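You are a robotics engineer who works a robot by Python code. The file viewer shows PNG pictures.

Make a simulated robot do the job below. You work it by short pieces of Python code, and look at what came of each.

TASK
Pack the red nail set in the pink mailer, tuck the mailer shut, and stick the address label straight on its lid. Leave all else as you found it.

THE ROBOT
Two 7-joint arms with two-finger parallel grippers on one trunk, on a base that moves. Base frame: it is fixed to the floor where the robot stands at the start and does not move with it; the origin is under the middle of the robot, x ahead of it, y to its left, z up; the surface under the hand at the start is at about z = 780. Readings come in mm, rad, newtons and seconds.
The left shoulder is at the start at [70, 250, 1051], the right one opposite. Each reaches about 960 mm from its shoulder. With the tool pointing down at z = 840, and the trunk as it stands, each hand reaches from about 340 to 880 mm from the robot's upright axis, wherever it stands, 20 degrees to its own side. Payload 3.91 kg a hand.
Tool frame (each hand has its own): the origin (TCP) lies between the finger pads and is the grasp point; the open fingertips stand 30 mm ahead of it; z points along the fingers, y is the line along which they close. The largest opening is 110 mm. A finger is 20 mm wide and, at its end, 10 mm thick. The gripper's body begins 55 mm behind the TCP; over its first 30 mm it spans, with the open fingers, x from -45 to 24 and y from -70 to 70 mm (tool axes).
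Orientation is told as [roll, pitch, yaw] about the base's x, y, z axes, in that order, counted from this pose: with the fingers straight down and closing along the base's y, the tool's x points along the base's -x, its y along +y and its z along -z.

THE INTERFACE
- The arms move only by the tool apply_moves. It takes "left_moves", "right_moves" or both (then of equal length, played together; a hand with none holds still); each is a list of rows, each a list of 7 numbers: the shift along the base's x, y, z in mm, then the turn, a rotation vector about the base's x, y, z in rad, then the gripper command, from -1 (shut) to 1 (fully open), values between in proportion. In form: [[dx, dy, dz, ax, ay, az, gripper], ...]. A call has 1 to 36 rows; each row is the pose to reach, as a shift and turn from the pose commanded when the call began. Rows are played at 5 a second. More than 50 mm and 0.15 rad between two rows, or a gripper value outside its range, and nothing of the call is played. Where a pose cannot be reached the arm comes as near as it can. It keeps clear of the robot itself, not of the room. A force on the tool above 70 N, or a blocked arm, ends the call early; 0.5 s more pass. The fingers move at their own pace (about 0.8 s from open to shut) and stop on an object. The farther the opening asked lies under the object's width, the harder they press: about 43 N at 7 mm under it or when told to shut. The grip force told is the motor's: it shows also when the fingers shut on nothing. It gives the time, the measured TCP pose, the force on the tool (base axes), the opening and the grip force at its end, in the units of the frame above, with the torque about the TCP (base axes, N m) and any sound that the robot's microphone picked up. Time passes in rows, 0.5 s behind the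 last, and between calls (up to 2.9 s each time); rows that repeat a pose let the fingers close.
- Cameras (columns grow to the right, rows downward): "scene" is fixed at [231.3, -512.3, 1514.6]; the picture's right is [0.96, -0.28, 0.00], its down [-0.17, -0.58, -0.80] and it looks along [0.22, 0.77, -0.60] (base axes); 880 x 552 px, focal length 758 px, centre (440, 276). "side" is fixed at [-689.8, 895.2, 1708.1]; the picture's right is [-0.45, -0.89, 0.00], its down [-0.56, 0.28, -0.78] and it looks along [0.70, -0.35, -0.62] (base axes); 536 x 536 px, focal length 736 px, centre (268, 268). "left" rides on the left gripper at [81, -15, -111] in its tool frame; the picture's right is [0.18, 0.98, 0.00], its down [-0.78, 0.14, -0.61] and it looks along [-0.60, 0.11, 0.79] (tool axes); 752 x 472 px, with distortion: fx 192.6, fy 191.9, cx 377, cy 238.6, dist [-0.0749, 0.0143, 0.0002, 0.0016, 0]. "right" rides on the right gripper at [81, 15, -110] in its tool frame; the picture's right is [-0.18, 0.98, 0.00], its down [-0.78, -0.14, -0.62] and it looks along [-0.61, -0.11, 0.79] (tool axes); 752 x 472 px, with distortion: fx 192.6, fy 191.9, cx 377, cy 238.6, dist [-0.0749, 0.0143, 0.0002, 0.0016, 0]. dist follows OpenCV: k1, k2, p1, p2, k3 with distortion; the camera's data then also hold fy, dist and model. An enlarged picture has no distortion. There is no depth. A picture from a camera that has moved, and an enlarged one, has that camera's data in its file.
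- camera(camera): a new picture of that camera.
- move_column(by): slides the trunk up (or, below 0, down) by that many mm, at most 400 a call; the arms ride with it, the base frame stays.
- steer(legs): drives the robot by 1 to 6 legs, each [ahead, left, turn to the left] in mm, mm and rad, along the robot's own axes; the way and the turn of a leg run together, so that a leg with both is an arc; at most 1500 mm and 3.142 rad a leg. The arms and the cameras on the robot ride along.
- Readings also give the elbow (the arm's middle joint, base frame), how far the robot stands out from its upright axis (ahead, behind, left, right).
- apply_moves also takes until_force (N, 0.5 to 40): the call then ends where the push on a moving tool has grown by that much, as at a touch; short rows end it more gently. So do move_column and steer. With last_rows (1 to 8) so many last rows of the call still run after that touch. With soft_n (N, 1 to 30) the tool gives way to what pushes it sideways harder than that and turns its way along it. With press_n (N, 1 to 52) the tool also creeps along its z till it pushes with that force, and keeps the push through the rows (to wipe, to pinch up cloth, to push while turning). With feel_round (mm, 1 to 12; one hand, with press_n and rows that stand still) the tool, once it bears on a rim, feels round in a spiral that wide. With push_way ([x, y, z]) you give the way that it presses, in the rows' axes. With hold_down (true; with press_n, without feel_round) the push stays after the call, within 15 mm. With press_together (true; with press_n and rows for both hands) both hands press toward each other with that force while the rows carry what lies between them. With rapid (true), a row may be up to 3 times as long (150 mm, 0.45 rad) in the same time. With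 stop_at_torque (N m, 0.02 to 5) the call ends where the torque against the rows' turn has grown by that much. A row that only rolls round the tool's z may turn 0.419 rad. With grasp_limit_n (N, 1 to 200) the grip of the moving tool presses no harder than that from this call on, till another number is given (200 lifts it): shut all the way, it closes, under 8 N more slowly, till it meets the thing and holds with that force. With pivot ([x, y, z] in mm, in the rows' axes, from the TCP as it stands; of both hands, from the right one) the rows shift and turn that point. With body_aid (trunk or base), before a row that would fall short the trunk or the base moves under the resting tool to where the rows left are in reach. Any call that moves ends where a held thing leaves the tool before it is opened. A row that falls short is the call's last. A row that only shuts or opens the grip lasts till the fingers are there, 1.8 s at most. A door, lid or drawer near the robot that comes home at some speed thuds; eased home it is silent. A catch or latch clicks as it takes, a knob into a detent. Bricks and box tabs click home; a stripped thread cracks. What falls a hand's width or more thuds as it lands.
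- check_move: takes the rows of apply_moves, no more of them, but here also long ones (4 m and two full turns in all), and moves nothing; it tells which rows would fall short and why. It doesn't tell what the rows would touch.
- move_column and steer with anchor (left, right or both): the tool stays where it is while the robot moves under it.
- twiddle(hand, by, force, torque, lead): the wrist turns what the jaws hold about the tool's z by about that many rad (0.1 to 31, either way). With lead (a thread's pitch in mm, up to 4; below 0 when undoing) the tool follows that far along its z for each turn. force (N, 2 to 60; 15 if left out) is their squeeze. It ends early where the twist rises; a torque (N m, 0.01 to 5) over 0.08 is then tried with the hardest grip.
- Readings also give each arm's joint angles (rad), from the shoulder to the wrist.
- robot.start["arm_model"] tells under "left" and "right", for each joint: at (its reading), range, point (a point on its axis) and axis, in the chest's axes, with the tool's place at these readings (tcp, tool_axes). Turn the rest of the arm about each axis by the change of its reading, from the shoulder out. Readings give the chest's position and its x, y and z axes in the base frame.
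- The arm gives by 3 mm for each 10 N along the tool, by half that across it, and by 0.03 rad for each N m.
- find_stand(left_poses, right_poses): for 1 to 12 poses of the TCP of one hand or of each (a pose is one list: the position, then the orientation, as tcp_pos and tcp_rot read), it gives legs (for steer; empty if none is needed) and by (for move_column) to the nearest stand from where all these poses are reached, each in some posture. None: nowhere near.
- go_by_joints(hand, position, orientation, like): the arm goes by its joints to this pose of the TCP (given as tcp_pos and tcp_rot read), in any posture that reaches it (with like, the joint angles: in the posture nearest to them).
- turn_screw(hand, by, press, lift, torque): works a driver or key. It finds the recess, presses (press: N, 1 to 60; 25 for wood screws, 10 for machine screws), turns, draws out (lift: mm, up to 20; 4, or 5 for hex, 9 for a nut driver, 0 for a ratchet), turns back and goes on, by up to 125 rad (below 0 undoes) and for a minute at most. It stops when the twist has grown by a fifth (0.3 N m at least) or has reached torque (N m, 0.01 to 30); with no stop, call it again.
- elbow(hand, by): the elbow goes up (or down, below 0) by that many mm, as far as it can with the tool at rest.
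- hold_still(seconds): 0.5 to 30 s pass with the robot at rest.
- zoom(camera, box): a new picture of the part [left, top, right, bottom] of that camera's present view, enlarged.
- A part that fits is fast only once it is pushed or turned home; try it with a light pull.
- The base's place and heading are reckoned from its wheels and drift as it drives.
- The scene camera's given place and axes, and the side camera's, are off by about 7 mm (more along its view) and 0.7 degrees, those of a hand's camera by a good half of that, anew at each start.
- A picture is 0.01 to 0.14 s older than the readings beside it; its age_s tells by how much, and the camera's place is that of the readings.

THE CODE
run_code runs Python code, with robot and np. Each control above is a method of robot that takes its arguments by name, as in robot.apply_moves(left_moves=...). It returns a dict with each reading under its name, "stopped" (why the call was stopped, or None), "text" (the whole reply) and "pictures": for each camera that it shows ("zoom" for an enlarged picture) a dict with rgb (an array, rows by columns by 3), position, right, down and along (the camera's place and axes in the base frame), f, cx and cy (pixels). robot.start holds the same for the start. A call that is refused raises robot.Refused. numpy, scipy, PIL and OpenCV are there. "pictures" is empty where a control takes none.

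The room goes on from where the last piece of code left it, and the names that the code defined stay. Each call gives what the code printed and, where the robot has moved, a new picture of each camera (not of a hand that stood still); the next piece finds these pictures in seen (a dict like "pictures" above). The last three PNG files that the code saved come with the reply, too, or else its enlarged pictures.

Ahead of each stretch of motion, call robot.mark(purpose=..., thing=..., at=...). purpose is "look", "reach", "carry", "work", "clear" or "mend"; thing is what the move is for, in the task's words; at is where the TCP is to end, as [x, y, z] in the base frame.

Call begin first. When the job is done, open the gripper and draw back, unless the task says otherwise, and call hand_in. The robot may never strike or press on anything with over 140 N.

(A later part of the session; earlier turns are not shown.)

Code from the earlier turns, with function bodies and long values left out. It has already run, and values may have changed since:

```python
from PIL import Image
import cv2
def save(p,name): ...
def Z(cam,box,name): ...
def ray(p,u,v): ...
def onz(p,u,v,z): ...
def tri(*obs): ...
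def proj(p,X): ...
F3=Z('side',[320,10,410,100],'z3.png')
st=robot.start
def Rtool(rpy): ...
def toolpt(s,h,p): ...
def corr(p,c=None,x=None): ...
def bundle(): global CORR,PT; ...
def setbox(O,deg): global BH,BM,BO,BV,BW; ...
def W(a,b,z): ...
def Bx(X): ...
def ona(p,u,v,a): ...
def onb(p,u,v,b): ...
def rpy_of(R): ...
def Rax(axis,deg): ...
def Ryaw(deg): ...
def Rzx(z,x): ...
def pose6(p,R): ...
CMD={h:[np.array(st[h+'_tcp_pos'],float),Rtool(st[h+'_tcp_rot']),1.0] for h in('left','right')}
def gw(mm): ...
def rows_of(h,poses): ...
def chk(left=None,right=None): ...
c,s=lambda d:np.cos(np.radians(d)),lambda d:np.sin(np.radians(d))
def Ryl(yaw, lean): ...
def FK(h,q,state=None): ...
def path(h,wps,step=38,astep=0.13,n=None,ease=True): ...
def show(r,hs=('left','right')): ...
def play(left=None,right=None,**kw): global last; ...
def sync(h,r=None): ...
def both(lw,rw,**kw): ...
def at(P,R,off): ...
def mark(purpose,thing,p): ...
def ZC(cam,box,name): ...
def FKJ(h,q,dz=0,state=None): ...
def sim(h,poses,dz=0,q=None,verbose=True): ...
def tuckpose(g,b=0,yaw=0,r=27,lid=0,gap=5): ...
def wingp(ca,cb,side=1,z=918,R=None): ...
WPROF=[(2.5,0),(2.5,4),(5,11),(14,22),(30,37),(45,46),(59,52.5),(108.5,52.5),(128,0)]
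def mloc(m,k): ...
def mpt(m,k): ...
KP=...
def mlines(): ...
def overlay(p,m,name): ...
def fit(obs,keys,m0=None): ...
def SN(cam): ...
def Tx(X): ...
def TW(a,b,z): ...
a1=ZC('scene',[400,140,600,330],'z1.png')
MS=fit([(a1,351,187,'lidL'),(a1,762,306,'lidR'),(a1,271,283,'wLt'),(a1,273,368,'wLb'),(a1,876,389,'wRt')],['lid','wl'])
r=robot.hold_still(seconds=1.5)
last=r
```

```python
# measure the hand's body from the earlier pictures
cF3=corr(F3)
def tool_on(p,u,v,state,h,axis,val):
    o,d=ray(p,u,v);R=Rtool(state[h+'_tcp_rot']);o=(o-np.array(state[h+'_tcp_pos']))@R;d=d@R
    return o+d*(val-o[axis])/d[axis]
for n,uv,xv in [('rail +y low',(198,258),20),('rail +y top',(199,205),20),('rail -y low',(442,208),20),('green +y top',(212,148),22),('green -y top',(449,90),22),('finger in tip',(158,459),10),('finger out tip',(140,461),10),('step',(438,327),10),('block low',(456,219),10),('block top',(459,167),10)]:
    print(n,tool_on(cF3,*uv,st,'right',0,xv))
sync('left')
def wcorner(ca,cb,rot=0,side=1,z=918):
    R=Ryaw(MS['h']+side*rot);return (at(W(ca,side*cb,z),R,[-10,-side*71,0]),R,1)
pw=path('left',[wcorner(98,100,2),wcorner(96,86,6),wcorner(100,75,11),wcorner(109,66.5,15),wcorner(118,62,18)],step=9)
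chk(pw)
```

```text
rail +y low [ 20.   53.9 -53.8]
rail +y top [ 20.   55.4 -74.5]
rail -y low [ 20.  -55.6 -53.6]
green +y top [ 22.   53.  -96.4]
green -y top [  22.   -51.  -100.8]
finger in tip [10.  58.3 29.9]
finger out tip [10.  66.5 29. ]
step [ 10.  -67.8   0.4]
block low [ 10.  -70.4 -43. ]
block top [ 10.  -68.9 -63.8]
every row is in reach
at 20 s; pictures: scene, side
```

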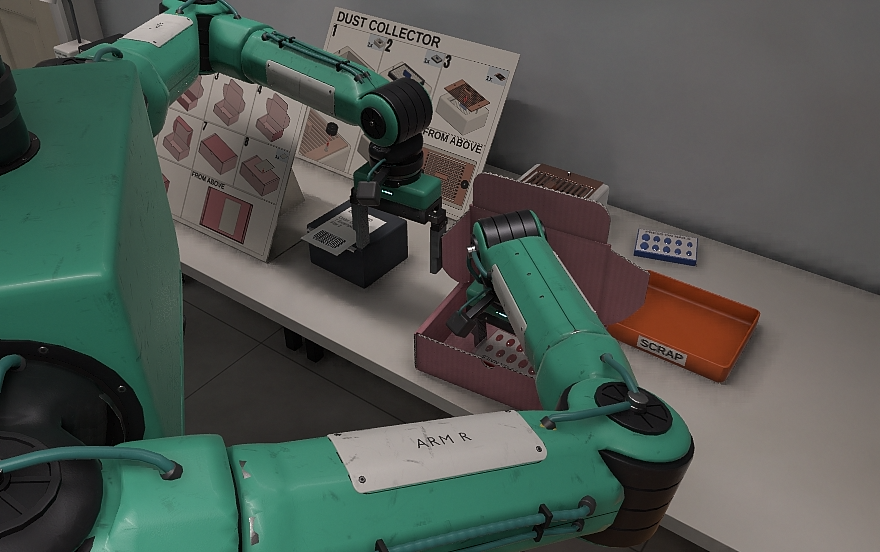

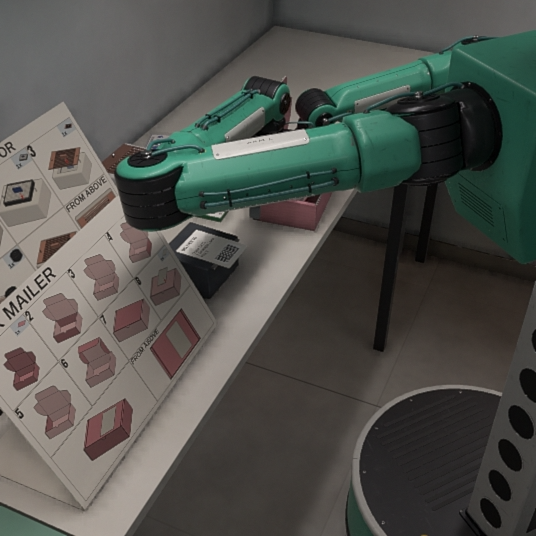

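```python
from scipy.spatial import cKDTree
def boxpts(lo,hi,d=5):
    ax=[np.linspace(l,h,max(2,int(np.ceil((h-l)/d))+1)) for l,h in zip(lo,hi)]
    G=np.stack(np.meshgrid(*ax,indexing='ij'),-1).reshape(-1,3)
    return G[((G==np.array(lo))|(G==np.array(hi))).any(1)]
def cylpts(r,z0,z1): return np.array([[r*np.cos(t),r*np.sin(t),z] for t in np.linspace(0,6.283,40) for z in np.arange(z0,z1+1,6)])
_sp=np.random.RandomState(0).randn(900,3);_sp/=np.linalg.norm(_sp,axis=1)[:,None]
def handparts(h,g):
    w=max(0,(g+1)*27.5);cy=-15 if h=='left' else 15;P={}
    for sg,nm in((1,'f+'),(-1,'f-')):
        P[nm]=np.vstack([boxpts([-10,w,3],[10,w+10,30],3),boxpts([-10,w,-43],[10,w+14.5,3],3),boxpts([-11,w,-65],[11,w+15.5,-43],3)])*[1,sg,1]
    P['body']=np.vstack([boxpts([-20,-55,-75],[20,55,-54]),boxpts([-23,-54,-102],[23,54,-75])])
    P['module']=boxpts([-45,-34,-106],[-22,34,-70])
    P['wrist']=np.vstack([cylpts(37,-160,-102),_sp*55+[0,0,-190]])
    P['cam']=np.vstack([boxpts([70,cy-17,-140],[108,cy+17,-100]),boxpts([35,cy-10,-135],[70,cy+10,-112])])
    return P
def handworld(h,pose): return {k:pose[0]+v@pose[1].T for k,v in handparts(h,pose[2]).items()}
def mparts(m):
    P={}
    P['lid']=[('l',a,b) for a in np.arange(0,135.1,3) for b in np.linspace(-97,97,66)]
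    ws=np.array(WPROF[1:])
    for w in('wl','wr'): P[w]=[(w,a,d) for a in np.arange(2.5,128,2.5) for d in np.linspace(0,np.interp(a,ws[:,0],ws[:,1]),19)]
    P['tuck']=[('t',b,d) for d in np.linspace(0,57,20) for b in np.linspace(-1,1,62)*np.interp(d,[0,37,51,57],[92.5,92.5,87,73])]
    P={k:np.array([mloc(m,q) for q in v]) for k,v in P.items()}
    P['front']=boxpts([0,-109,780],[3,109,843.7],3);P['wallL']=boxpts([0,102,780],[139.7,109,843.7],3);P['wallR']=boxpts([0,-109,780],[139.7,-102,843.7],3);P['back']=boxpts([137,-109,780],[139.7,109,843.7],3)
    R=Rax([0,0,1],m['h']);return {k:np.array([m['x'],m['y'],0])+v@R.T for k,v in P.items()}
def gaps(Aa,Bb,lim=15):
    out=[]
    for kb,vb in Bb.items():
        t=cKDTree(vb)
        for ka,va in Aa.items():
            d=t.query(va,distance_upper_bound=lim)[0].min()
            if d<lim: out.append((round(float(d),1),ka,kb))
    return sorted(out)
def cur(h): return (np.array(last[h+'_tcp_pos']),Rtool(last[h+'_tcp_rot']),gw(last[h+'_grip_width']))
RH=handworld('right',cur('right'))
for pz,g,l in [(wcorner(98,100,2),90,5),(wcorner(96,86,6),110,6),(wcorner(100,75,11),128,5),(wcorner(109,66.5,15),142,3),(wcorner(118,62,18),152,0)]:
    m=dict(MS,wl=g,lid=l);mp=mparts(m);LH=handworld('left',pz)
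    print(g,'hands',gaps(LH,RH,25),'\n   L-box',gaps(LH,mp,10),'\n   R-box',gaps(RH,mp,10))
```

```text
90 hands [] 
   L-box [(2.9, 'f-', 'wl')] 
   R-box []
110 hands [] 
   L-box [(0.8, 'f-', 'wl')] 
   R-box []
128 hands [(18.9, 'f-', 'f+'), (24.9, 'f-', 'body')] 
   L-box [(1.3, 'f-', 'wl')] 
   R-box []
142 hands [(16.8, 'f-', 'f+'), (18.2, 'f-', 'body')] 
   L-box [(0.6, 'f-', 'wl')] 
   R-box []
152 hands [(20.1, 'cam', 'wrist'), (20.4, 'f-', 'body'), (23.2, 'f-', 'f+')] 
   L-box [(2.1, 'f-', 'wl'), (9.8, 'body', 'wl')] 
   R-box []
at 20 s; pictures: none, as the robot has not moved
```

```python
mark('work','left wing of the pink mailer',pw[-1][0])
r=play(left=pw,until_force=10)
show(r,('right',));print(Tx(r['left_elbow']))
a1=ZC('scene',[400,140,600,330],'z1.png')
a2=ZC('left',[0,40,380,320],'z2.png')
a3=ZC('right',[480,250,700,470],'z3.png')
```

```text
t 23.5 stopped: None
  left box [ 83.  125.4 918.9] cmd [ 86.5 126.4 918. ] rot err 0.3 F(box) [-1.7  1.1  1.1] M [-0.04, -0.05, -0.02] w 109.9 gf 0.0 q [1.215, 1.148, -1.339, 2.197, 1.395, -1.576, 2.14]
   right_still pressing with 24
   left joints allow a turn about the tool's z of [5.061, -0.873]
t 23.5 stopped: None
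  right box [ 67.9  -5.1 817.8] cmd [ 66.6  -6.2 818. ] rot err 0.3 F(box) [ 0.7 -0.9 21.5] M [0.03, -0.09, -0.06] w 98.9 gf 21.3 q [1.286, -0.105, -1.667, 1.34, -1.972, 1.316, -2.321]
   right_still pressing with 24
   left joints allow a turn about the tool's z of [5.061, -0.873]
[  89.6  490.8 1111.1]
at 23 s; pictures: scene, left, side, z1.png, z2.png, z3.png
```

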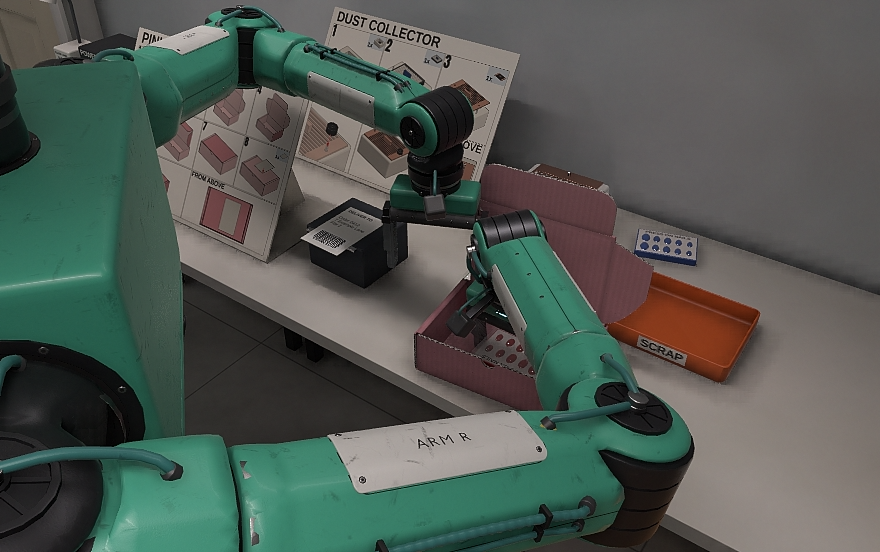

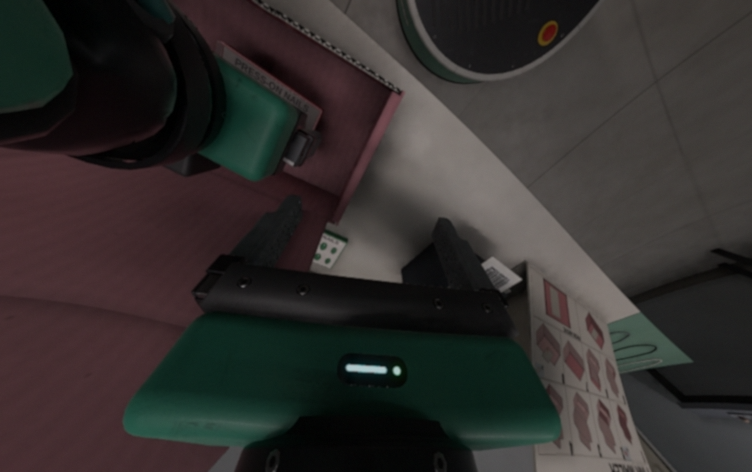

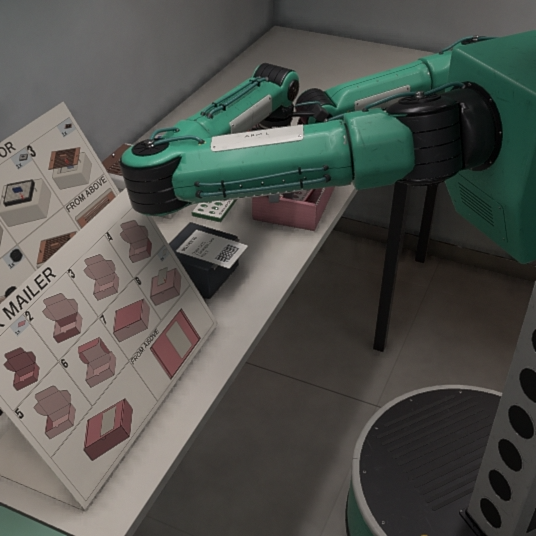

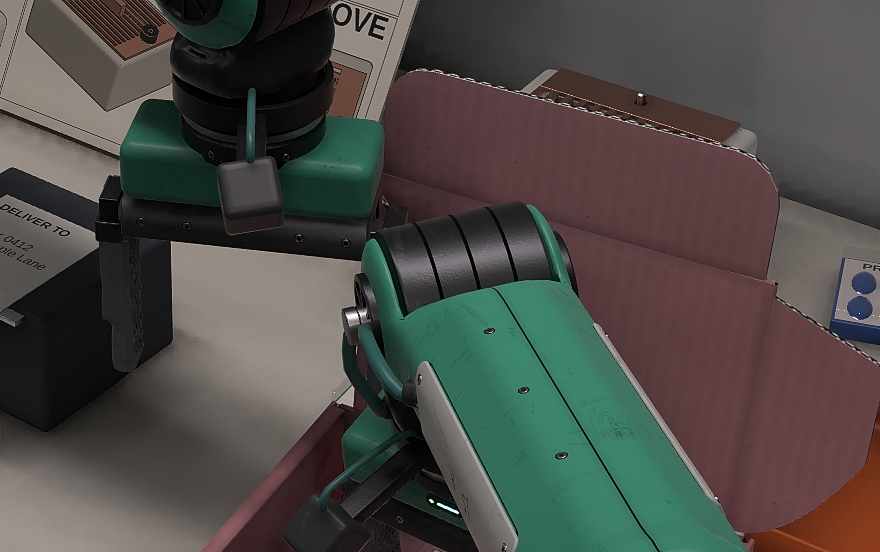

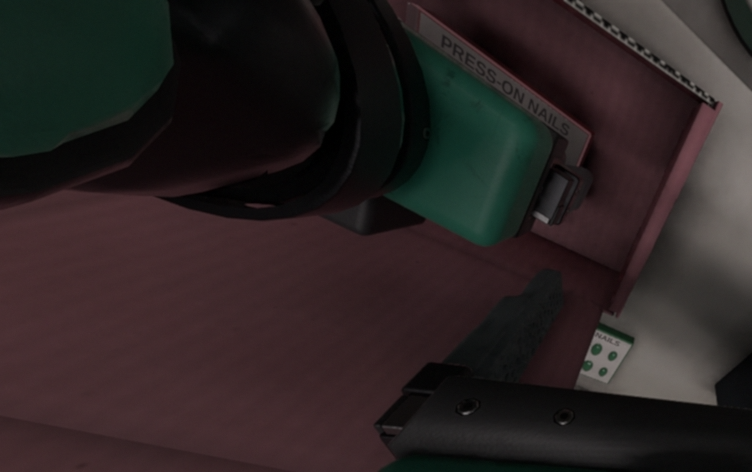

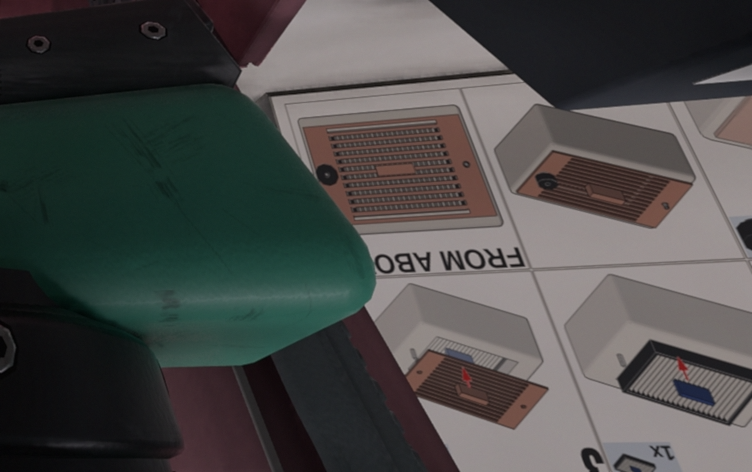

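```python
MS=fit([(a1,777,284,'lidR'),(a1,776,298,'wR0'),(a1,413,69,'tL')],['lid'])
LH=handworld('left',cur('left'))
for g in range(126,156,3): print(g,gaps({'f':LH['f-']},{'wl':mparts(dict(MS,wl=g))['wl']},20))
MS['wl']=140
m=fit([(a3,238,370,['wLt','wLb']),(a3,280,468,['wLt','wLb'])],['wl'])
```

```text
{'x': 482.3, 'y': 152.3, 'h': 45.3, 'lid': -2.2, 'wl': 73.2, 'wr': 0.0, 'tk': 0.0} [2.6 1.8 4.6]
126 [(0.5, 'f', 'wl')]
129 [(0.5, 'f', 'wl')]
132 [(0.4, 'f', 'wl')]
135 [(0.3, 'f', 'wl')]
138 [(0.3, 'f', 'wl')]
141 [(0.4, 'f', 'wl')]
144 [(1.3, 'f', 'wl')]
147 [(3.3, 'f', 'wl')]
150 [(5.5, 'f', 'wl')]
153 [(7.8, 'f', 'wl')]
{'x': 482.3, 'y': 152.3, 'h': 45.3, 'lid': -2.2, 'wl': 147.8, 'wr': 0.0, 'tk': 0.0} [0.3 0.3]
at 23 s; pictures: none, as the robot has not moved
```

```python
setbox((MS['x'],MS['y']),MS['h']);sync('left')
Rh=Rzx([0,-s(22),-c(22)],[0,1,0]);gh=gw(90)
Ph=at(W(70,113,842.2),Rh,[0,0,30])
pl=path('left',[wcorner(100,73,12),wcorner(86,90,4),wcorner(76,116,-8),(W(72,180,915),Rax(BV,-8)@Ryaw(MS['h']-55),gh),(Ph+BW*14+[0,0,26],Rh,gh),(Ph+[0,0,9],Rh,gh)],step=16)
print(Rax(BV,-8)@Ryaw(MS['h']-55)[:,2]@BM,len(pl))
mp=mparts(dict(MS,wl=90,lid=2));RH=handworld('right',cur('right'))
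for pz in pl[4::2]+[(Ph,Rh,gh)]:
    LH=handworld('left',pz);print(Bx(pz[0]),gaps(LH,RH,25),gaps(LH,mp,12))
chk(pl)
def carddist(X):
    a,b,z=Tx(X);t=np.clip(((a-27)*.514+(z-780)*.858),0,302);q=np.array([27+.514*t,np.clip(b,444,860),780+.858*t]);return np.linalg.norm(q-[a,b,z])
q=sim('left',pl[::4]+[pl[-1]]);print(carddist(FKJ('left',q)[2][3]),carddist(last['left_elbow']))
```

```text
[-0.  -0.1 -1. ] 18
[ 75.9 187.7 918. ] [] []
[ 75.  186.4 917.5] [] []
[ 73.3 183.8 916.5] [] []
[ 72.  179.9 915. ] [] []
[ 71.  168.3 910.8] [] []
[ 70.1 148.7 902.2] [] []
[ 70.  128.9 885.5] [] [(10.1, 'f+', 'wl')]
[ 70.  124.2 870. ] [] [(0.2, 'f+', 'wallL'), (0.2, 'f-', 'wallL'), (6.4, 'f+', 'wl'), (10.5, 'module', 'wl')]
every row is in reach
  tcp [ 78.5 133.3 918.3] err 0 0.0 q [1.21, 1.16, -1.35, 2.21, 1.39, -1.57, 2.08] elbow [ 151.   496.8 1112.8] wrist [  78.3  133.5 1108.3]
  tcp [ 75.9 187.7 918. ] err 0 0.0 q [1.2, 1.33, -1.37, 2.31, 1.4, -1.5, 1.57] elbow [ 127.1  555.5 1133. ] wrist [  75.1  189.5 1108. ]
  tcp [ 73.3 183.8 916.5] err 0 0.0 q [1.2, 1.37, -1.38, 2.33, 1.36, -1.4, 1.05] elbow [ 120.3  568.1 1137.5] wrist [  70.9  202.3 1105.6]
  tcp [ 71.  168.3 910.8] err 0 0.0 q [1.17, 1.39, -1.4, 2.35, 1.3, -1.23, 0.57] elbow [ 114.5  577.8 1139.2] wrist [  67.5  212.9 1095.5]
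  tcp [ 70.  128.9 885.5] err 0 0.0 q [1.12, 1.34, -1.44, 2.3, 1.21, -1.04, 0.23] elbow [ 122.8  561.4 1124.8] wrist [  69.9  200.2 1061.6]
  tcp [ 70.  124.2 879. ] err 0 0.0 q [1.11, 1.32, -1.44, 2.29, 1.19, -1.03, 0.24] elbow [ 125.4  555.9 1120.8] wrist [  69.9  195.5 1055.2]
153.34527139950322 117.3397025682531
at 23 s; pictures: scene, side
```

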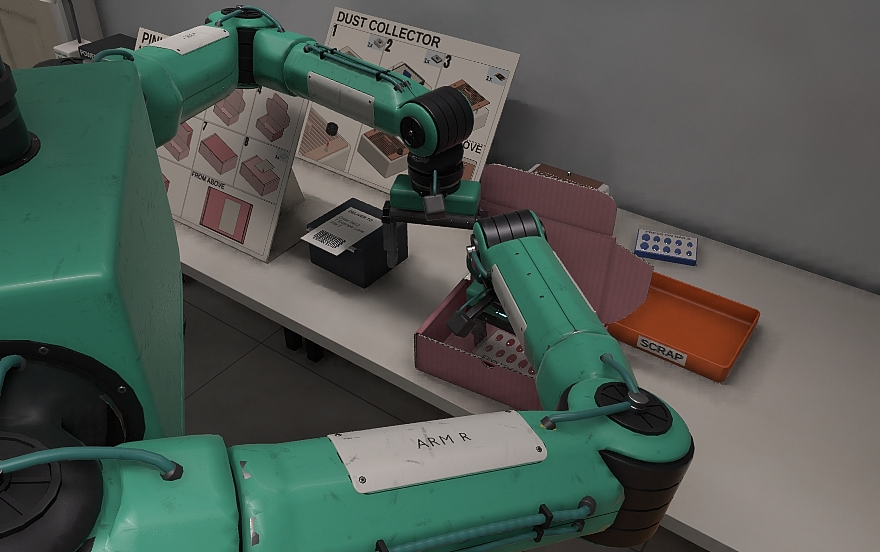

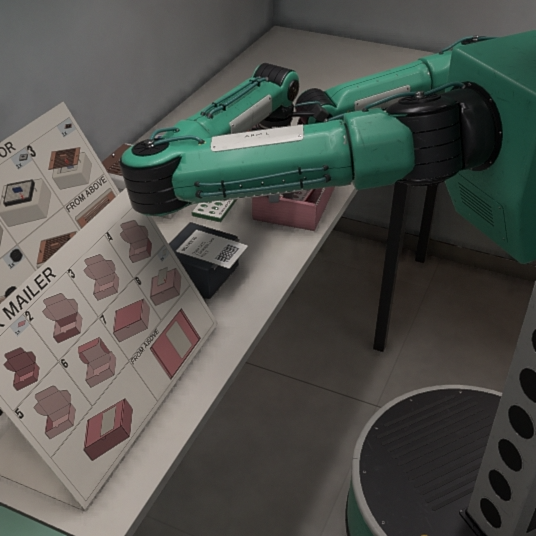

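```python
Rh=Rzx([0,-s(25),-c(25)],[0,1,0])
Ph=at(W(70,113,842.0),Rh,[0,0,30])
pl=path('left',[wcorner(100,73,12),wcorner(86,90,4),wcorner(76,116,-8),(W(72,180,915),Rax(BV,-10)@Ryaw(MS['h']-55),gh),(Ph+BW*14+[0,0,24],Rh,gh),(Ph+[0,0,7],Rh,gh)],step=16)
mark('reach','pink mailer (hold its left wall)',Ph)
r=play(left=pl);print(carddist(r['left_elbow']))
a1=ZC('scene',[380,170,600,380],'z1.png')
a2=ZC('left',[200,130,560,330],'z2.png')
a3=ZC('right',[480,0,752,400],'z3.png')
```

```text
t 27.4 stopped: None
  left box [ 71.5 127.  875.5] cmd [ 70.  125.7 876.2] rot err 0.2 F(box) [ 0.3 -1.   0.7] M [0.01, 0.02, 0.01] w 89.8 gf 0.0 q [1.091, 1.358, -1.447, 2.306, 1.166, -0.955, 0.225]
   right_still pressing with 24
   left joints allow a turn about the tool's z of [3.142, -2.793]
158.01138804238278
at 27 s; pictures: scene, left, side, z1.png, z2.png, z3.png
```

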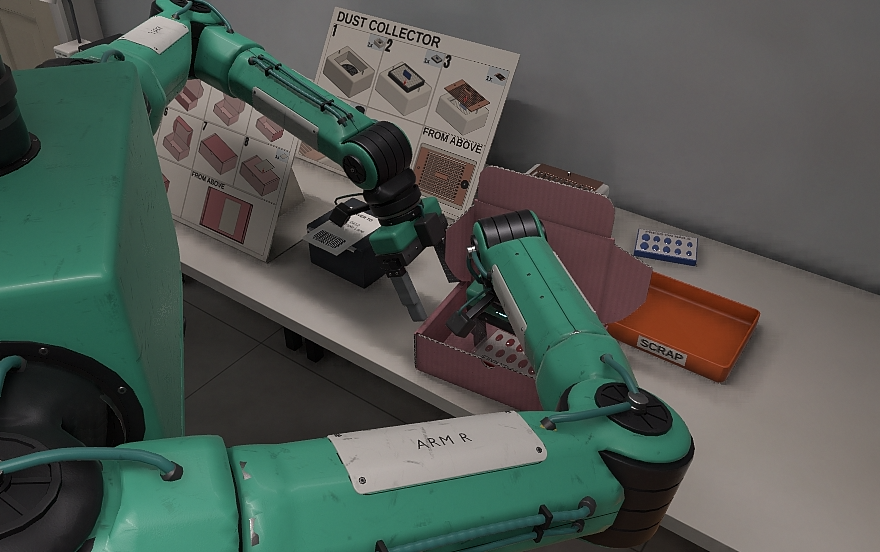

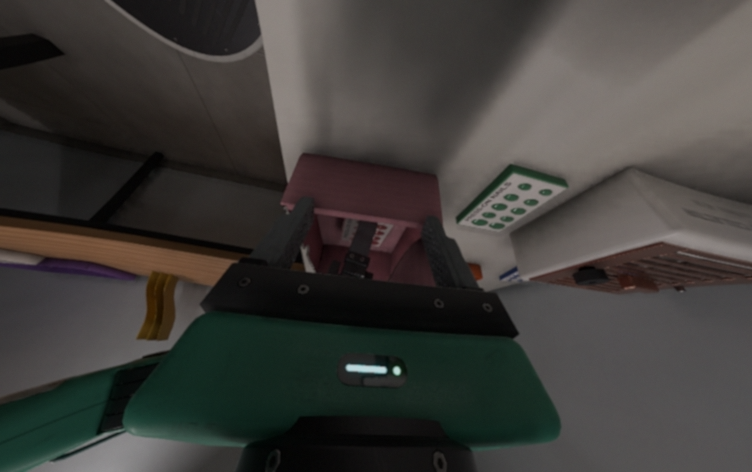

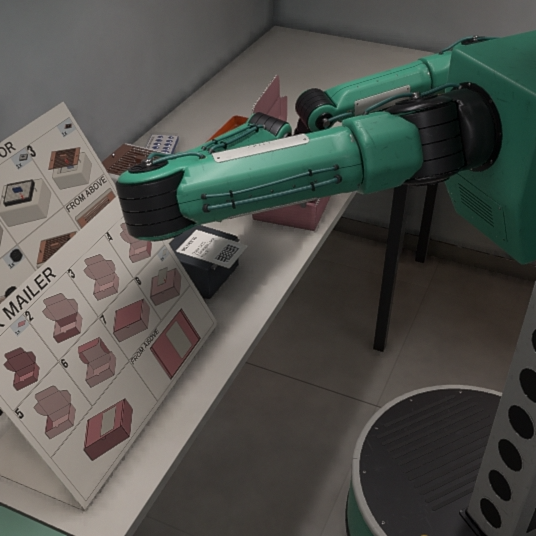

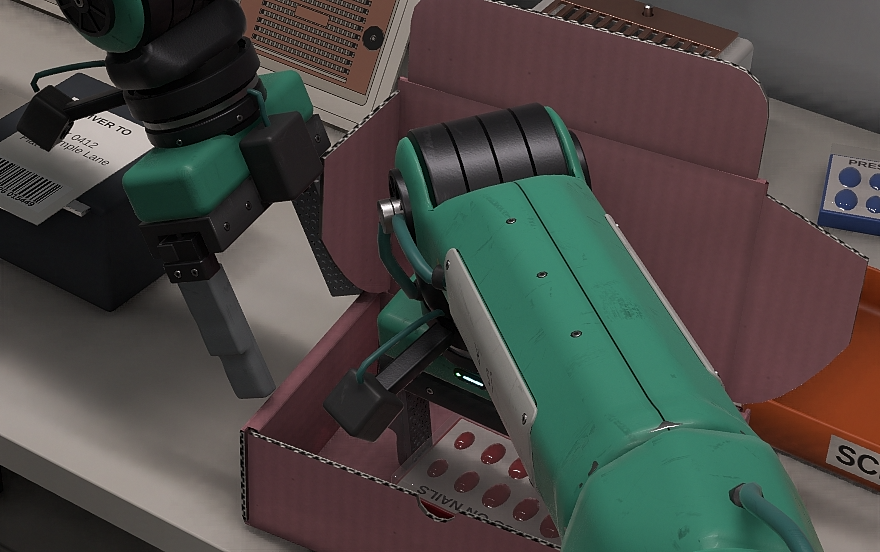

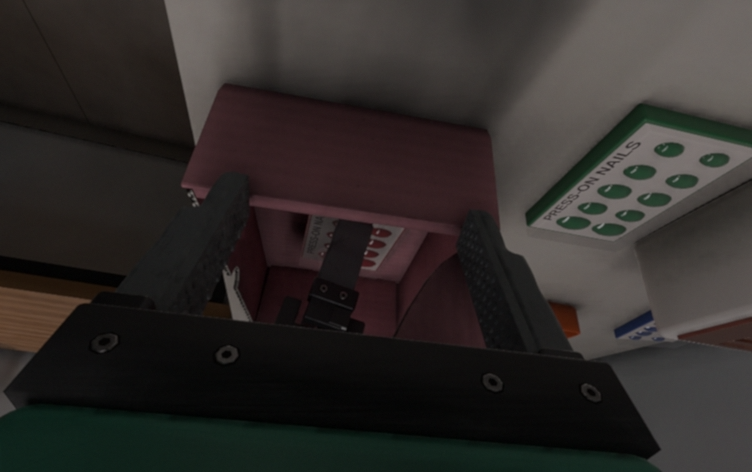

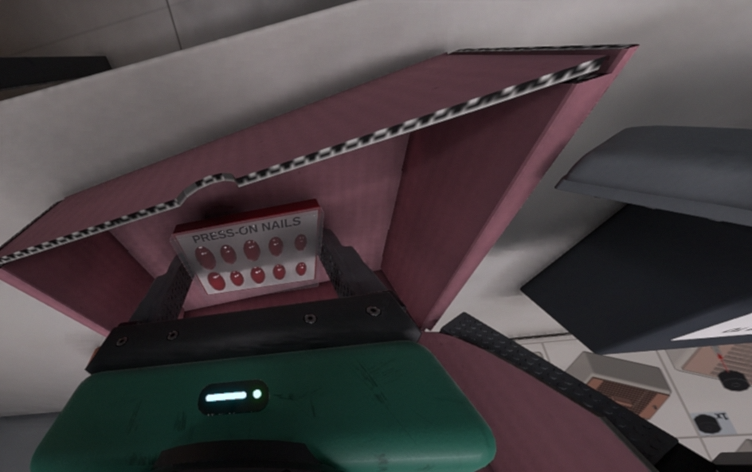

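```python
MS['wl']=80
MS=fit([(a1,240,430,'FL'),(a1,244,523,'FLb'),(a1,400,78,'lidL'),(a1,768,182,'lidR'),(a1,324,158,'wLt'),(a1,323,236,'wLb'),(a1,869,260,'wRt'),
 (a2,182,186,'FL'),(a2,224,84,'FLb'),(a2,488,129,'BLb'),(a3,639,45,'FL'),(a3,449,53,'FLb'),(a3,62,200,'FRb')],['x','y','h','lid','wl'])
overlay(a1,MS,'z1.png')
print(gaps(handworld('left',cur('left')),mparts(MS),20))
b1=ZC('scene',[400,185,500,300],'z2.png')
```

```text
{'x': 481.6, 'y': 149.8, 'h': 45.6, 'lid': -2.7, 'wl': 73.2, 'wr': 0.0, 'tk': 0.0} [2.1 1.4 0.8 1.  0.6 1.7 0.3 3.7 2.4 1.6 1.6 2.6 1.8]
[(3.5, 'f+', 'wl'), (4.9, 'module', 'wl'), (6.6, 'f+', 'wallL'), (7.1, 'f-', 'wallL'), (10.3, 'f+', 'back'), (13.0, 'f+', 'lid'), (17.8, 'f-', 'front'), (19.2, 'body', 'wl')]
at 27 s; pictures: z1.png, z2.png
```

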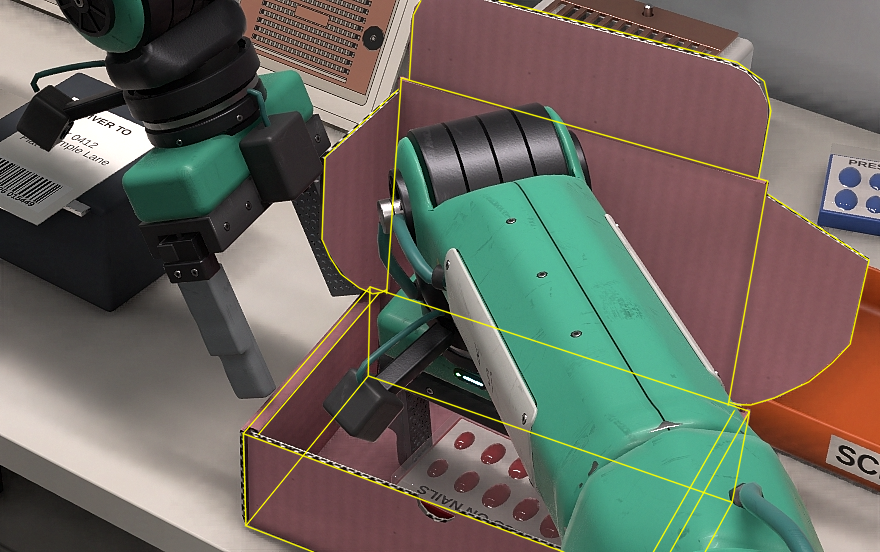

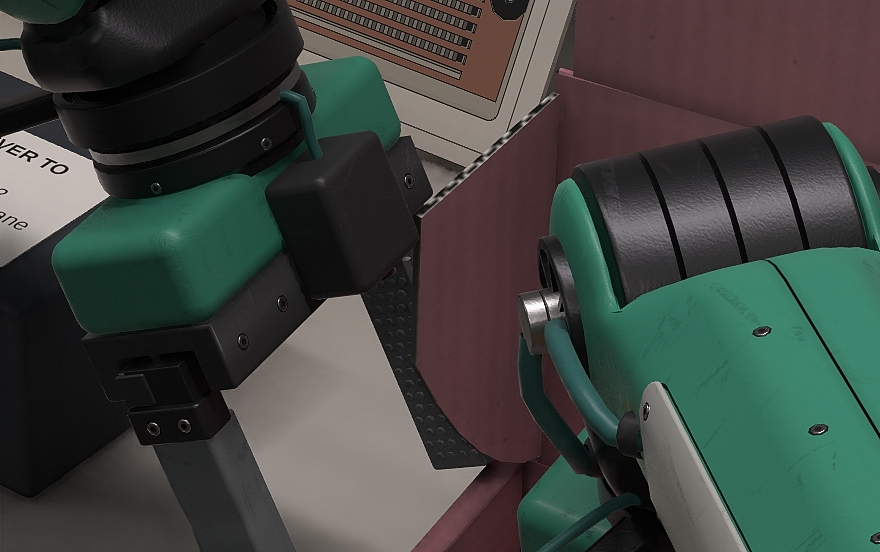

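```python
def ovl2(p,m,name,hands=('left',)):
    im=np.ascontiguousarray(np.clip(p['rgb']*1.6,0,255).astype(np.uint8))
    def pl(P,col): cv2.polylines(im,[np.clip(proj(p,P)*8,-1e6,1e6).astype(np.int32)],False,col,1,cv2.LINE_AA,3)
    if m:
        for ln in mlines(): pl([mpt(m,k) for k in ln],(255,255,0))
    for h in hands:
        w=last[h+'_grip_width']/2
        for sg in(1,-1):
            for yy in (w,w+10): pl([toolpt(last,h,[x,sg*yy,z]) for x,z in[(-10,3),(-10,30),(10,30),(10,3)]],(0,255,255))
    Image.fromarray(im).save(name)
b1=ZC('scene',[385,255,480,350],'z1.png');ovl2(b1,MS,'z1.png')
b2=ZC('right',[560,20,752,260],'z2.png');ovl2(b2,MS,'z2.png')
b3=ZC('left',[260,140,470,260],'z3.png');ovl2(b3,MS,'z3.png')
```

```text
at 27 s; pictures: z1.png, z2.png, z3.png
```

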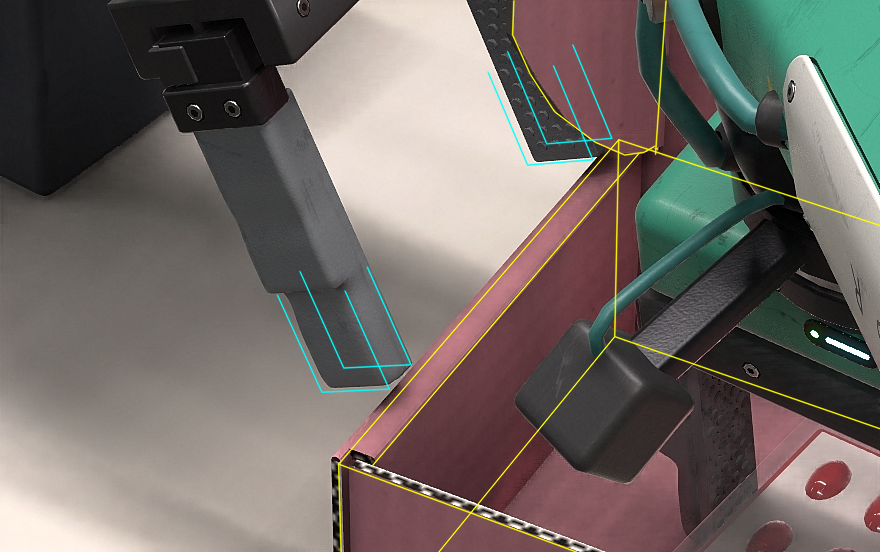

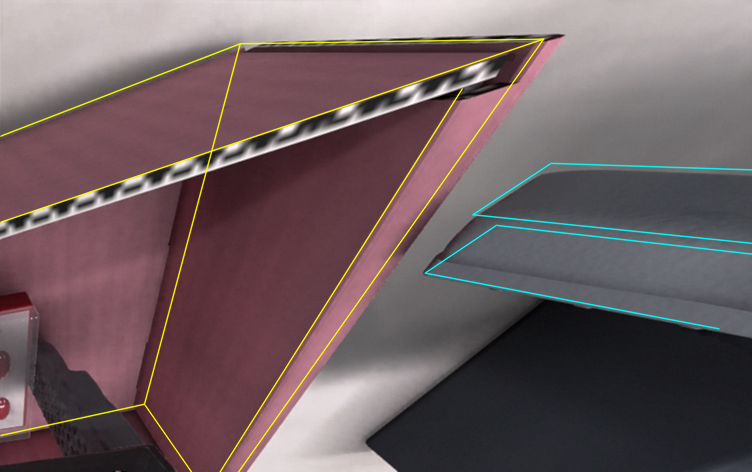

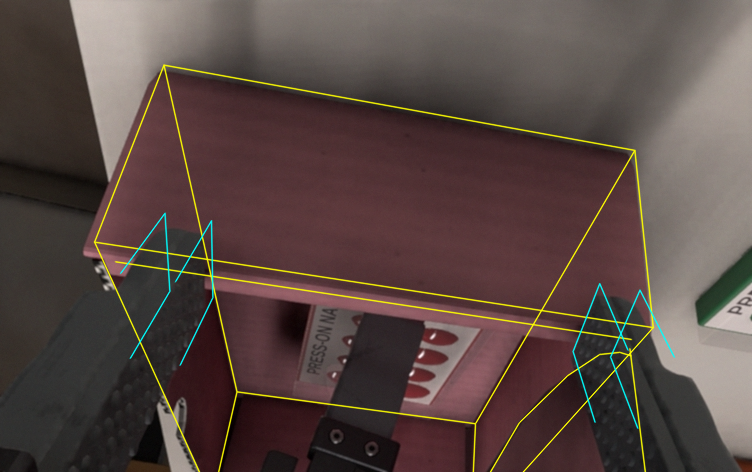

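```python
setbox((MS['x'],MS['y']),MS['h']);sync('left')
gh=gw(68)
Ph=at(W(56,100.3,849.0),Rh,[-10,0,30]);print(Bx(Ph),Bx(CMD['left'][0]))
mark('work','pink mailer (hold its left wall)',Ph)
r=play(left=path('left',[(Ph+[0,0,2.5],Rh,gh)],step=8))
r=play(left=[(CMD['left'][0]+((Ph-np.array(r['left_tcp_pos']))@BW)*BW,Rh,gh)]*4,press_n=18,push_way=[0,0,-1],hold_down=True)
show(r,('right',))
print('inner edge',[Bx(toolpt(last,'left',[-10,y,30])) for y in(-39,39)])
b1=ZC('scene',[385,235,500,350],'z1.png')
b2=ZC('right',[500,20,752,330],'z2.png')
```

```text
[ 56.1 122.  872. ] [ 74.4 127.9 875.5]
t 29.2 stopped: None
  left box [ 57.5 121.3 874.8] cmd [ 56.1 122.  874.5] rot err 0.4 F(box) [-0.2 -0.1 -0.3] M [0.01, 0.02, 0.01] w 68.2 gf 0.0 q [1.079, 1.326, -1.447, 2.339, 1.103, -0.979, 0.309]
   right_still pressing with 24
   left joints allow a turn about the tool's z of [3.316, -2.793]
t 30.1 stopped: None
  left box [ 56.9 122.3 872.4] cmd [ 56.9 122.3 872.4] rot err 0.0 F(box) [ 1.3 -0.1 18.3] M [-0.29, -0.05, 0.01] w 68.1 gf 0.0 q [1.066, 1.333, -1.447, 2.337, 1.093, -0.953, 0.305]
   left_mean force [1.2, 0.63, 18.73]
   left_still pressing with 18
   right_mean force [1.22, 0.16, 22.17]
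   right_still pressing with 24
   left joints allow a turn about the tool's z of [3.316, -2.793]
t 30.1 stopped: None
  right box [ 70.2  -3.6 817.7] cmd [ 69.   -4.9 818. ] rot err 0.3 F(box) [-0.9 -0.6 24.1] M [-0.02, -0.09, -0.01] w 98.9 gf 21.3 q [1.285, -0.106, -1.665, 1.335, -1.969, 1.314, -2.325]
   left_mean force [1.2, 0.63, 18.73]
   left_still pressing with 18
   right_mean force [1.22, 0.16, 22.17]
   right_still pressing with 24
   left joints allow a turn about the tool's z of [3.316, -2.793]
inner edge [array([ 17.9, 100.2, 849.8]), array([ 95.9, 100.2, 849.8])]
at 30 s; pictures: scene, left, side, z1.png, z2.png
```

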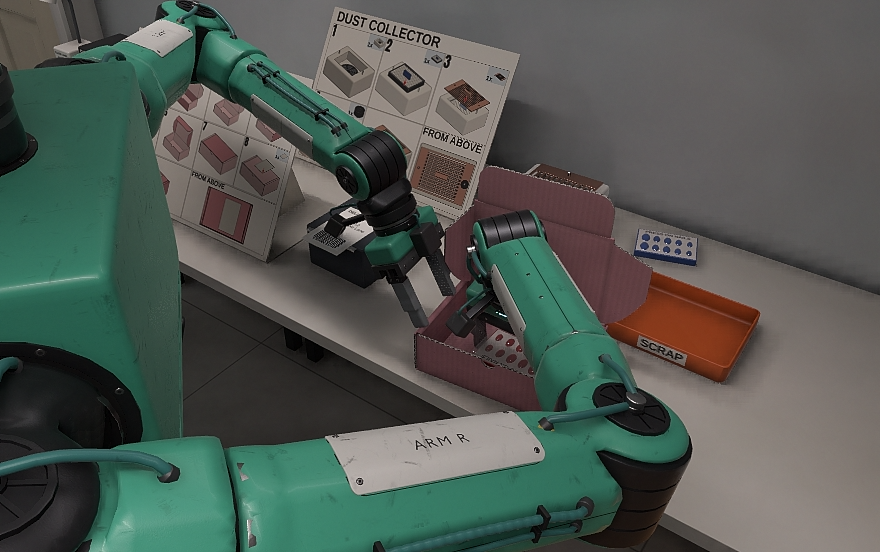

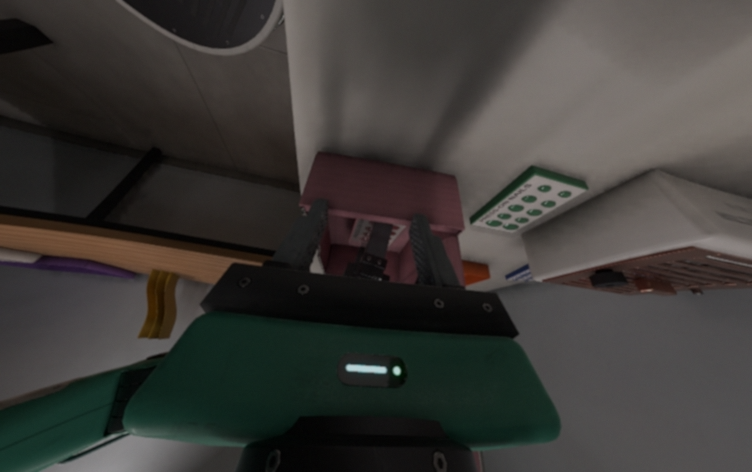

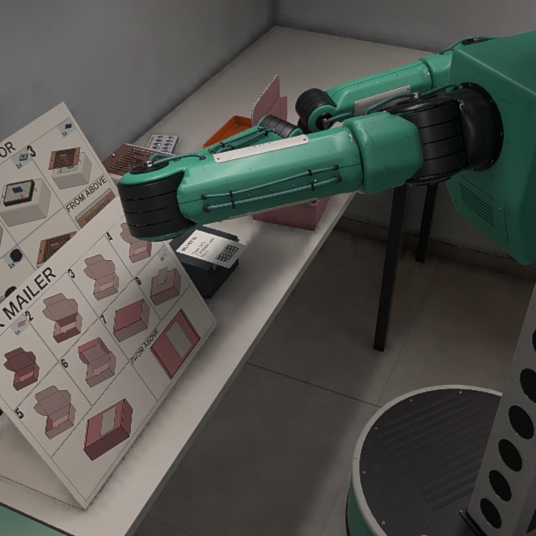

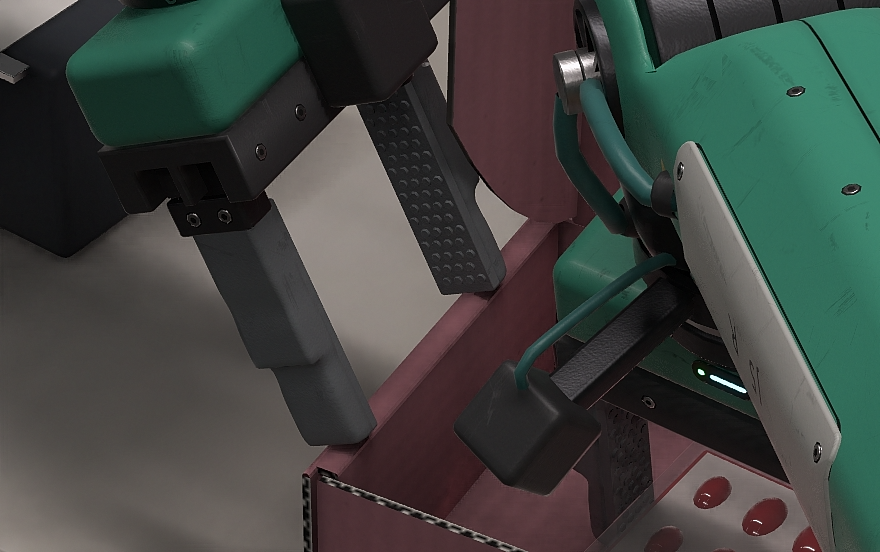

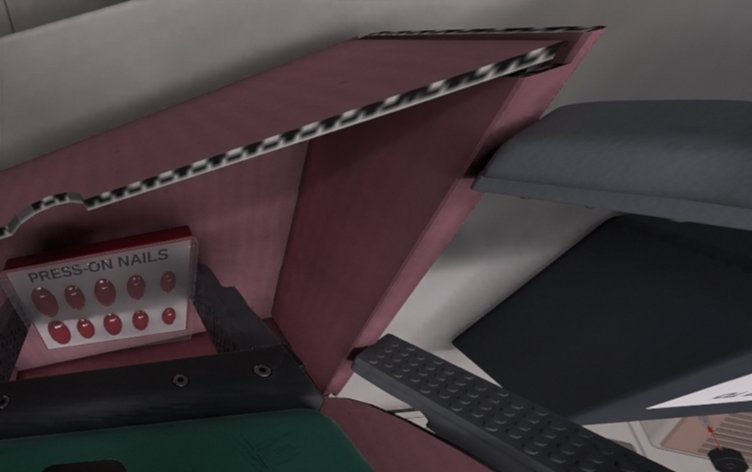

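```python
sync('right')
def tuckpose(g,b=-10,yaw=35,r=20,lid=0,gap=5,extra=0):
    cr=np.array([138.3-135*s(lid),b,844.5+135*c(lid)]);t=g+lid
    d=np.array([-s(t),0,c(t)]);d2=np.array([-s(t+extra),0,c(t+extra)])
    R=Rzx(-d2*c(yaw)+np.array([0,s(yaw),0]),[0,1,0])
    return (at(W(*(cr+(r+16)*d-16*d2)),R,[0,0,30]),R,gw(gap))
def wingpose(g,lid,d=30,sv=86,tilt=35,gap=5,extra=0,back=0):
    e=np.array([-s(lid),0,c(lid)]);n=np.array([-c(lid),0,-s(lid)]);w=np.array([0,-1.,0])
    u=w*c(g)+n*s(g);u2=w*c(g+extra)+n*s(g+extra)
    R=Rzx(-e*c(tilt)-u2*s(tilt),-u2)
    P=np.array([138.3,-98.3,844.5])+sv*e+(d+8)*u-8*u2
    return (at(W(*P),R,[0,0,30+back]),R,gw(gap))
P0=CMD['right'][0];R0c=CMD['right'][1];CMD['right'][2]=1
above=tuckpose(0,r=72,lid=-2.7,gap=24)
pr=path('right',[(P0+[0,0,30],R0c,1),(W(66,-12,900),Ryl(28,8),0.8),(W(72,-28,1020),Rax(BV,20)@Ryaw(-15),0),(W(105,-28,1078),Rax(BV,31)@Ryaw(-38),gw(24)),above],step=36)
LH=handworld('left',cur('left'));mp=mparts(MS)
for pz in pr:
    H=handworld('right',pz);print(Bx(pz[0]),pz[1][:,2]@BM,gaps(H,LH,25),gaps(H,mp,15))
seq=[tuckpose(g,lid=-2) for g in (0,30,60,80,95)]
chk(right=pr+seq+[tuckpose(50,r=75)]+[wingpose(0,0,back=40),wingpose(0,0),wingpose(45,0),wingpose(92,0),wingpose(92,20),wingpose(92,45)])
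for g,l in [(0,0),(45,0),(92,0),(92,25),(92,45),(92,52)]:
    H=handworld('right',wingpose(g,l));print(g,l,gaps(H,mparts(dict(MS,lid=l,wr=g,tk=55,wl=85)),20),gaps(H,LH,25))
```

```text
[ 70.2  -3.6 837.2] [ 0.2 -0.  -1. ] [] []
[ 68.4  -6.6 873.1] [ 0.2 -0.  -1. ] [] []
[ 66.  -12.6 903.8] [ 0.1 -0.  -1. ] [] []
[ 66.2 -16.1 926.1] [ 0.1  0.  -1. ] [] []
[ 66.6 -19.4 945.3] [ 0.1  0.1 -1. ] [] []
[ 67.3 -22.3 962.3] [ 0.   0.1 -1. ] [] []
[ 68.2 -24.8 977.9] [ 0.   0.2 -1. ] [] []
[ 69.4 -26.7 993. ] [ 0.   0.2 -1. ] [] []
[  70.8  -27.8 1008.5] [-0.   0.3 -1. ] [] []
[  72.7  -28.  1025.5] [-0.   0.4 -0.9] [] []
[  78.2  -28.  1046.8] [-0.   0.4 -0.9] [] []
[  88.1  -28.  1066.9] [-0.   0.5 -0.9] [] []
[ 101.9  -28.  1077.7] [-0.   0.5 -0.9] [] []
[ 130.2  -27.6 1077.4] [-0.   0.6 -0.8] [] [(11.0, 'f+', 'tuck')]
[ 149.2  -27.2 1075.8] [-0.   0.6 -0.8] [] []
right hand would fall short: row 27 (row 27: joint 5 at its end (1 is at the shoulder); short by 36.0 mm and 0.436 rad; another posture of the arm reaches the last pose; with body_aid the robot looks for a place from which the rows are in reach)
0 0 [(2.5, 'f+', 'wr'), (2.5, 'f-', 'wr')] []
45 0 [(2.5, 'f+', 'wr'), (2.5, 'f-', 'wr')] []
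92 0 [(2.5, 'f+', 'wr'), (2.5, 'f-', 'wr'), (13.2, 'body', 'tuck')] []
92 25 [(2.5, 'f+', 'wr'), (2.5, 'f-', 'wr'), (13.0, 'body', 'tuck')] []
92 45 [(2.5, 'f+', 'wr'), (2.5, 'f-', 'wr'), (12.9, 'body', 'tuck')] []
92 52 [(2.5, 'f+', 'wr'), (2.5, 'f-', 'wr'), (12.8, 'body', 'tuck'), (19.8, 'f+', 'wallR')] []
at 30 s; pictures: scene, side
```

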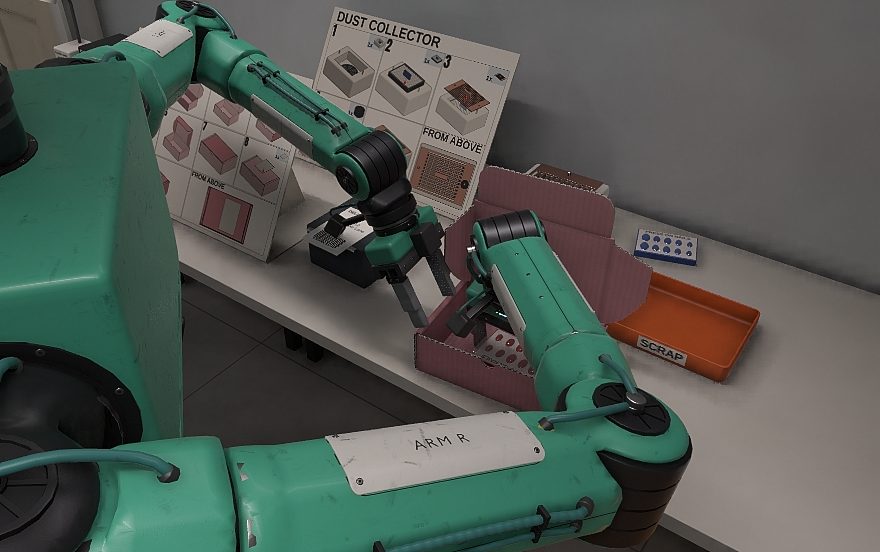

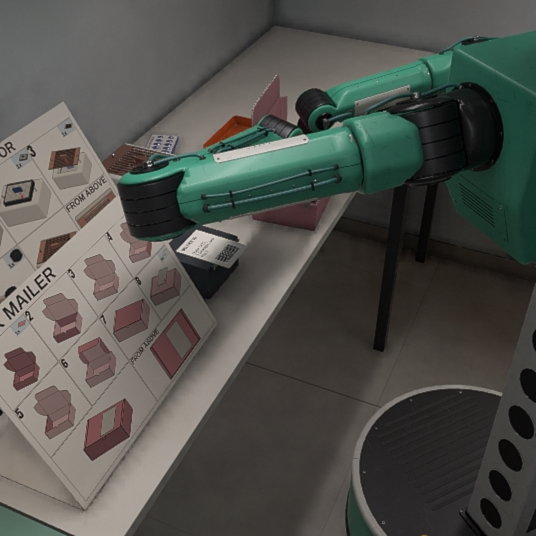

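```python
mark('clear','red nail set',P0+[0,0,30])
r=play(right=[(P0,R0c,1)])
sync('right')
pr=path('right',[(P0+[0,0,30],R0c,1),(W(66,-12,900),Ryl(28,8),0.8),(W(72,-28,1020),Rax(BV,20)@Ryaw(-15),0),(W(105,-28,1080),Rax(BV,31)@Ryaw(-38),gw(24)),above],step=36)
mark('reach','front flap of the pink mailer',tuckpose(0,lid=-2.7)[0])
r=play(right=pr);show(r,('left',))
a1=ZC('scene',[400,130,690,430],'z1.png')
a2=ZC('right',[200,20,560,300],'z2.png')
a3=ZC('side',[215,20,365,170],'z3.png')
```

```text
t 30.7 stopped: None
  right box [ 69.3  -3.2 813.6] cmd [ 70.2  -3.6 817.7] rot err 0.7 F(box) [-2.3 -0.  18.7] M [-0.22, 0.01, -0.03] w 109.1 gf 0.1 q [1.281, -0.11, -1.669, 1.325, -1.963, 1.318, -2.332]
   left_mean force [1.14, 0.53, 18.83]
   left_still pressing with 18
   right_mean force [-0.89, -1.67, 19.98]
   right joints allow a turn about the tool's z of [4.538, -0.698]
t 34.3 stopped: None
  right box [ 146.1  -29.2 1069.6] cmd [ 149.2  -27.2 1075.8] rot err 0.4 F(box) [-0.1  0.2 -0.7] M [-0.01, -0.03, 0.0] w 44.4 gf 0.1 q [1.518, -0.311, -1.162, 0.637, -1.33, 1.721, -1.337]
   left_still pressing with 18
   right joints allow a turn about the tool's z of [4.363, -1.571]
t 34.3 stopped: None
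  left box [ 56.9 121.9 872.3] cmd [ 56.9 122.3 872.4] rot err 0.1 F(box) [-0.9 -0.1 19.4] M [-0.24, -0.09, 0.05] w 68.1 gf 0.0 q [1.066, 1.335, -1.447, 2.342, 1.089, -0.956, 0.311]
   left_still pressing with 18
   right joints allow a turn about the tool's z of [4.363, -1.571]
at 35 s; pictures: scene, right, side, z1.png, z2.png, z3.png
```

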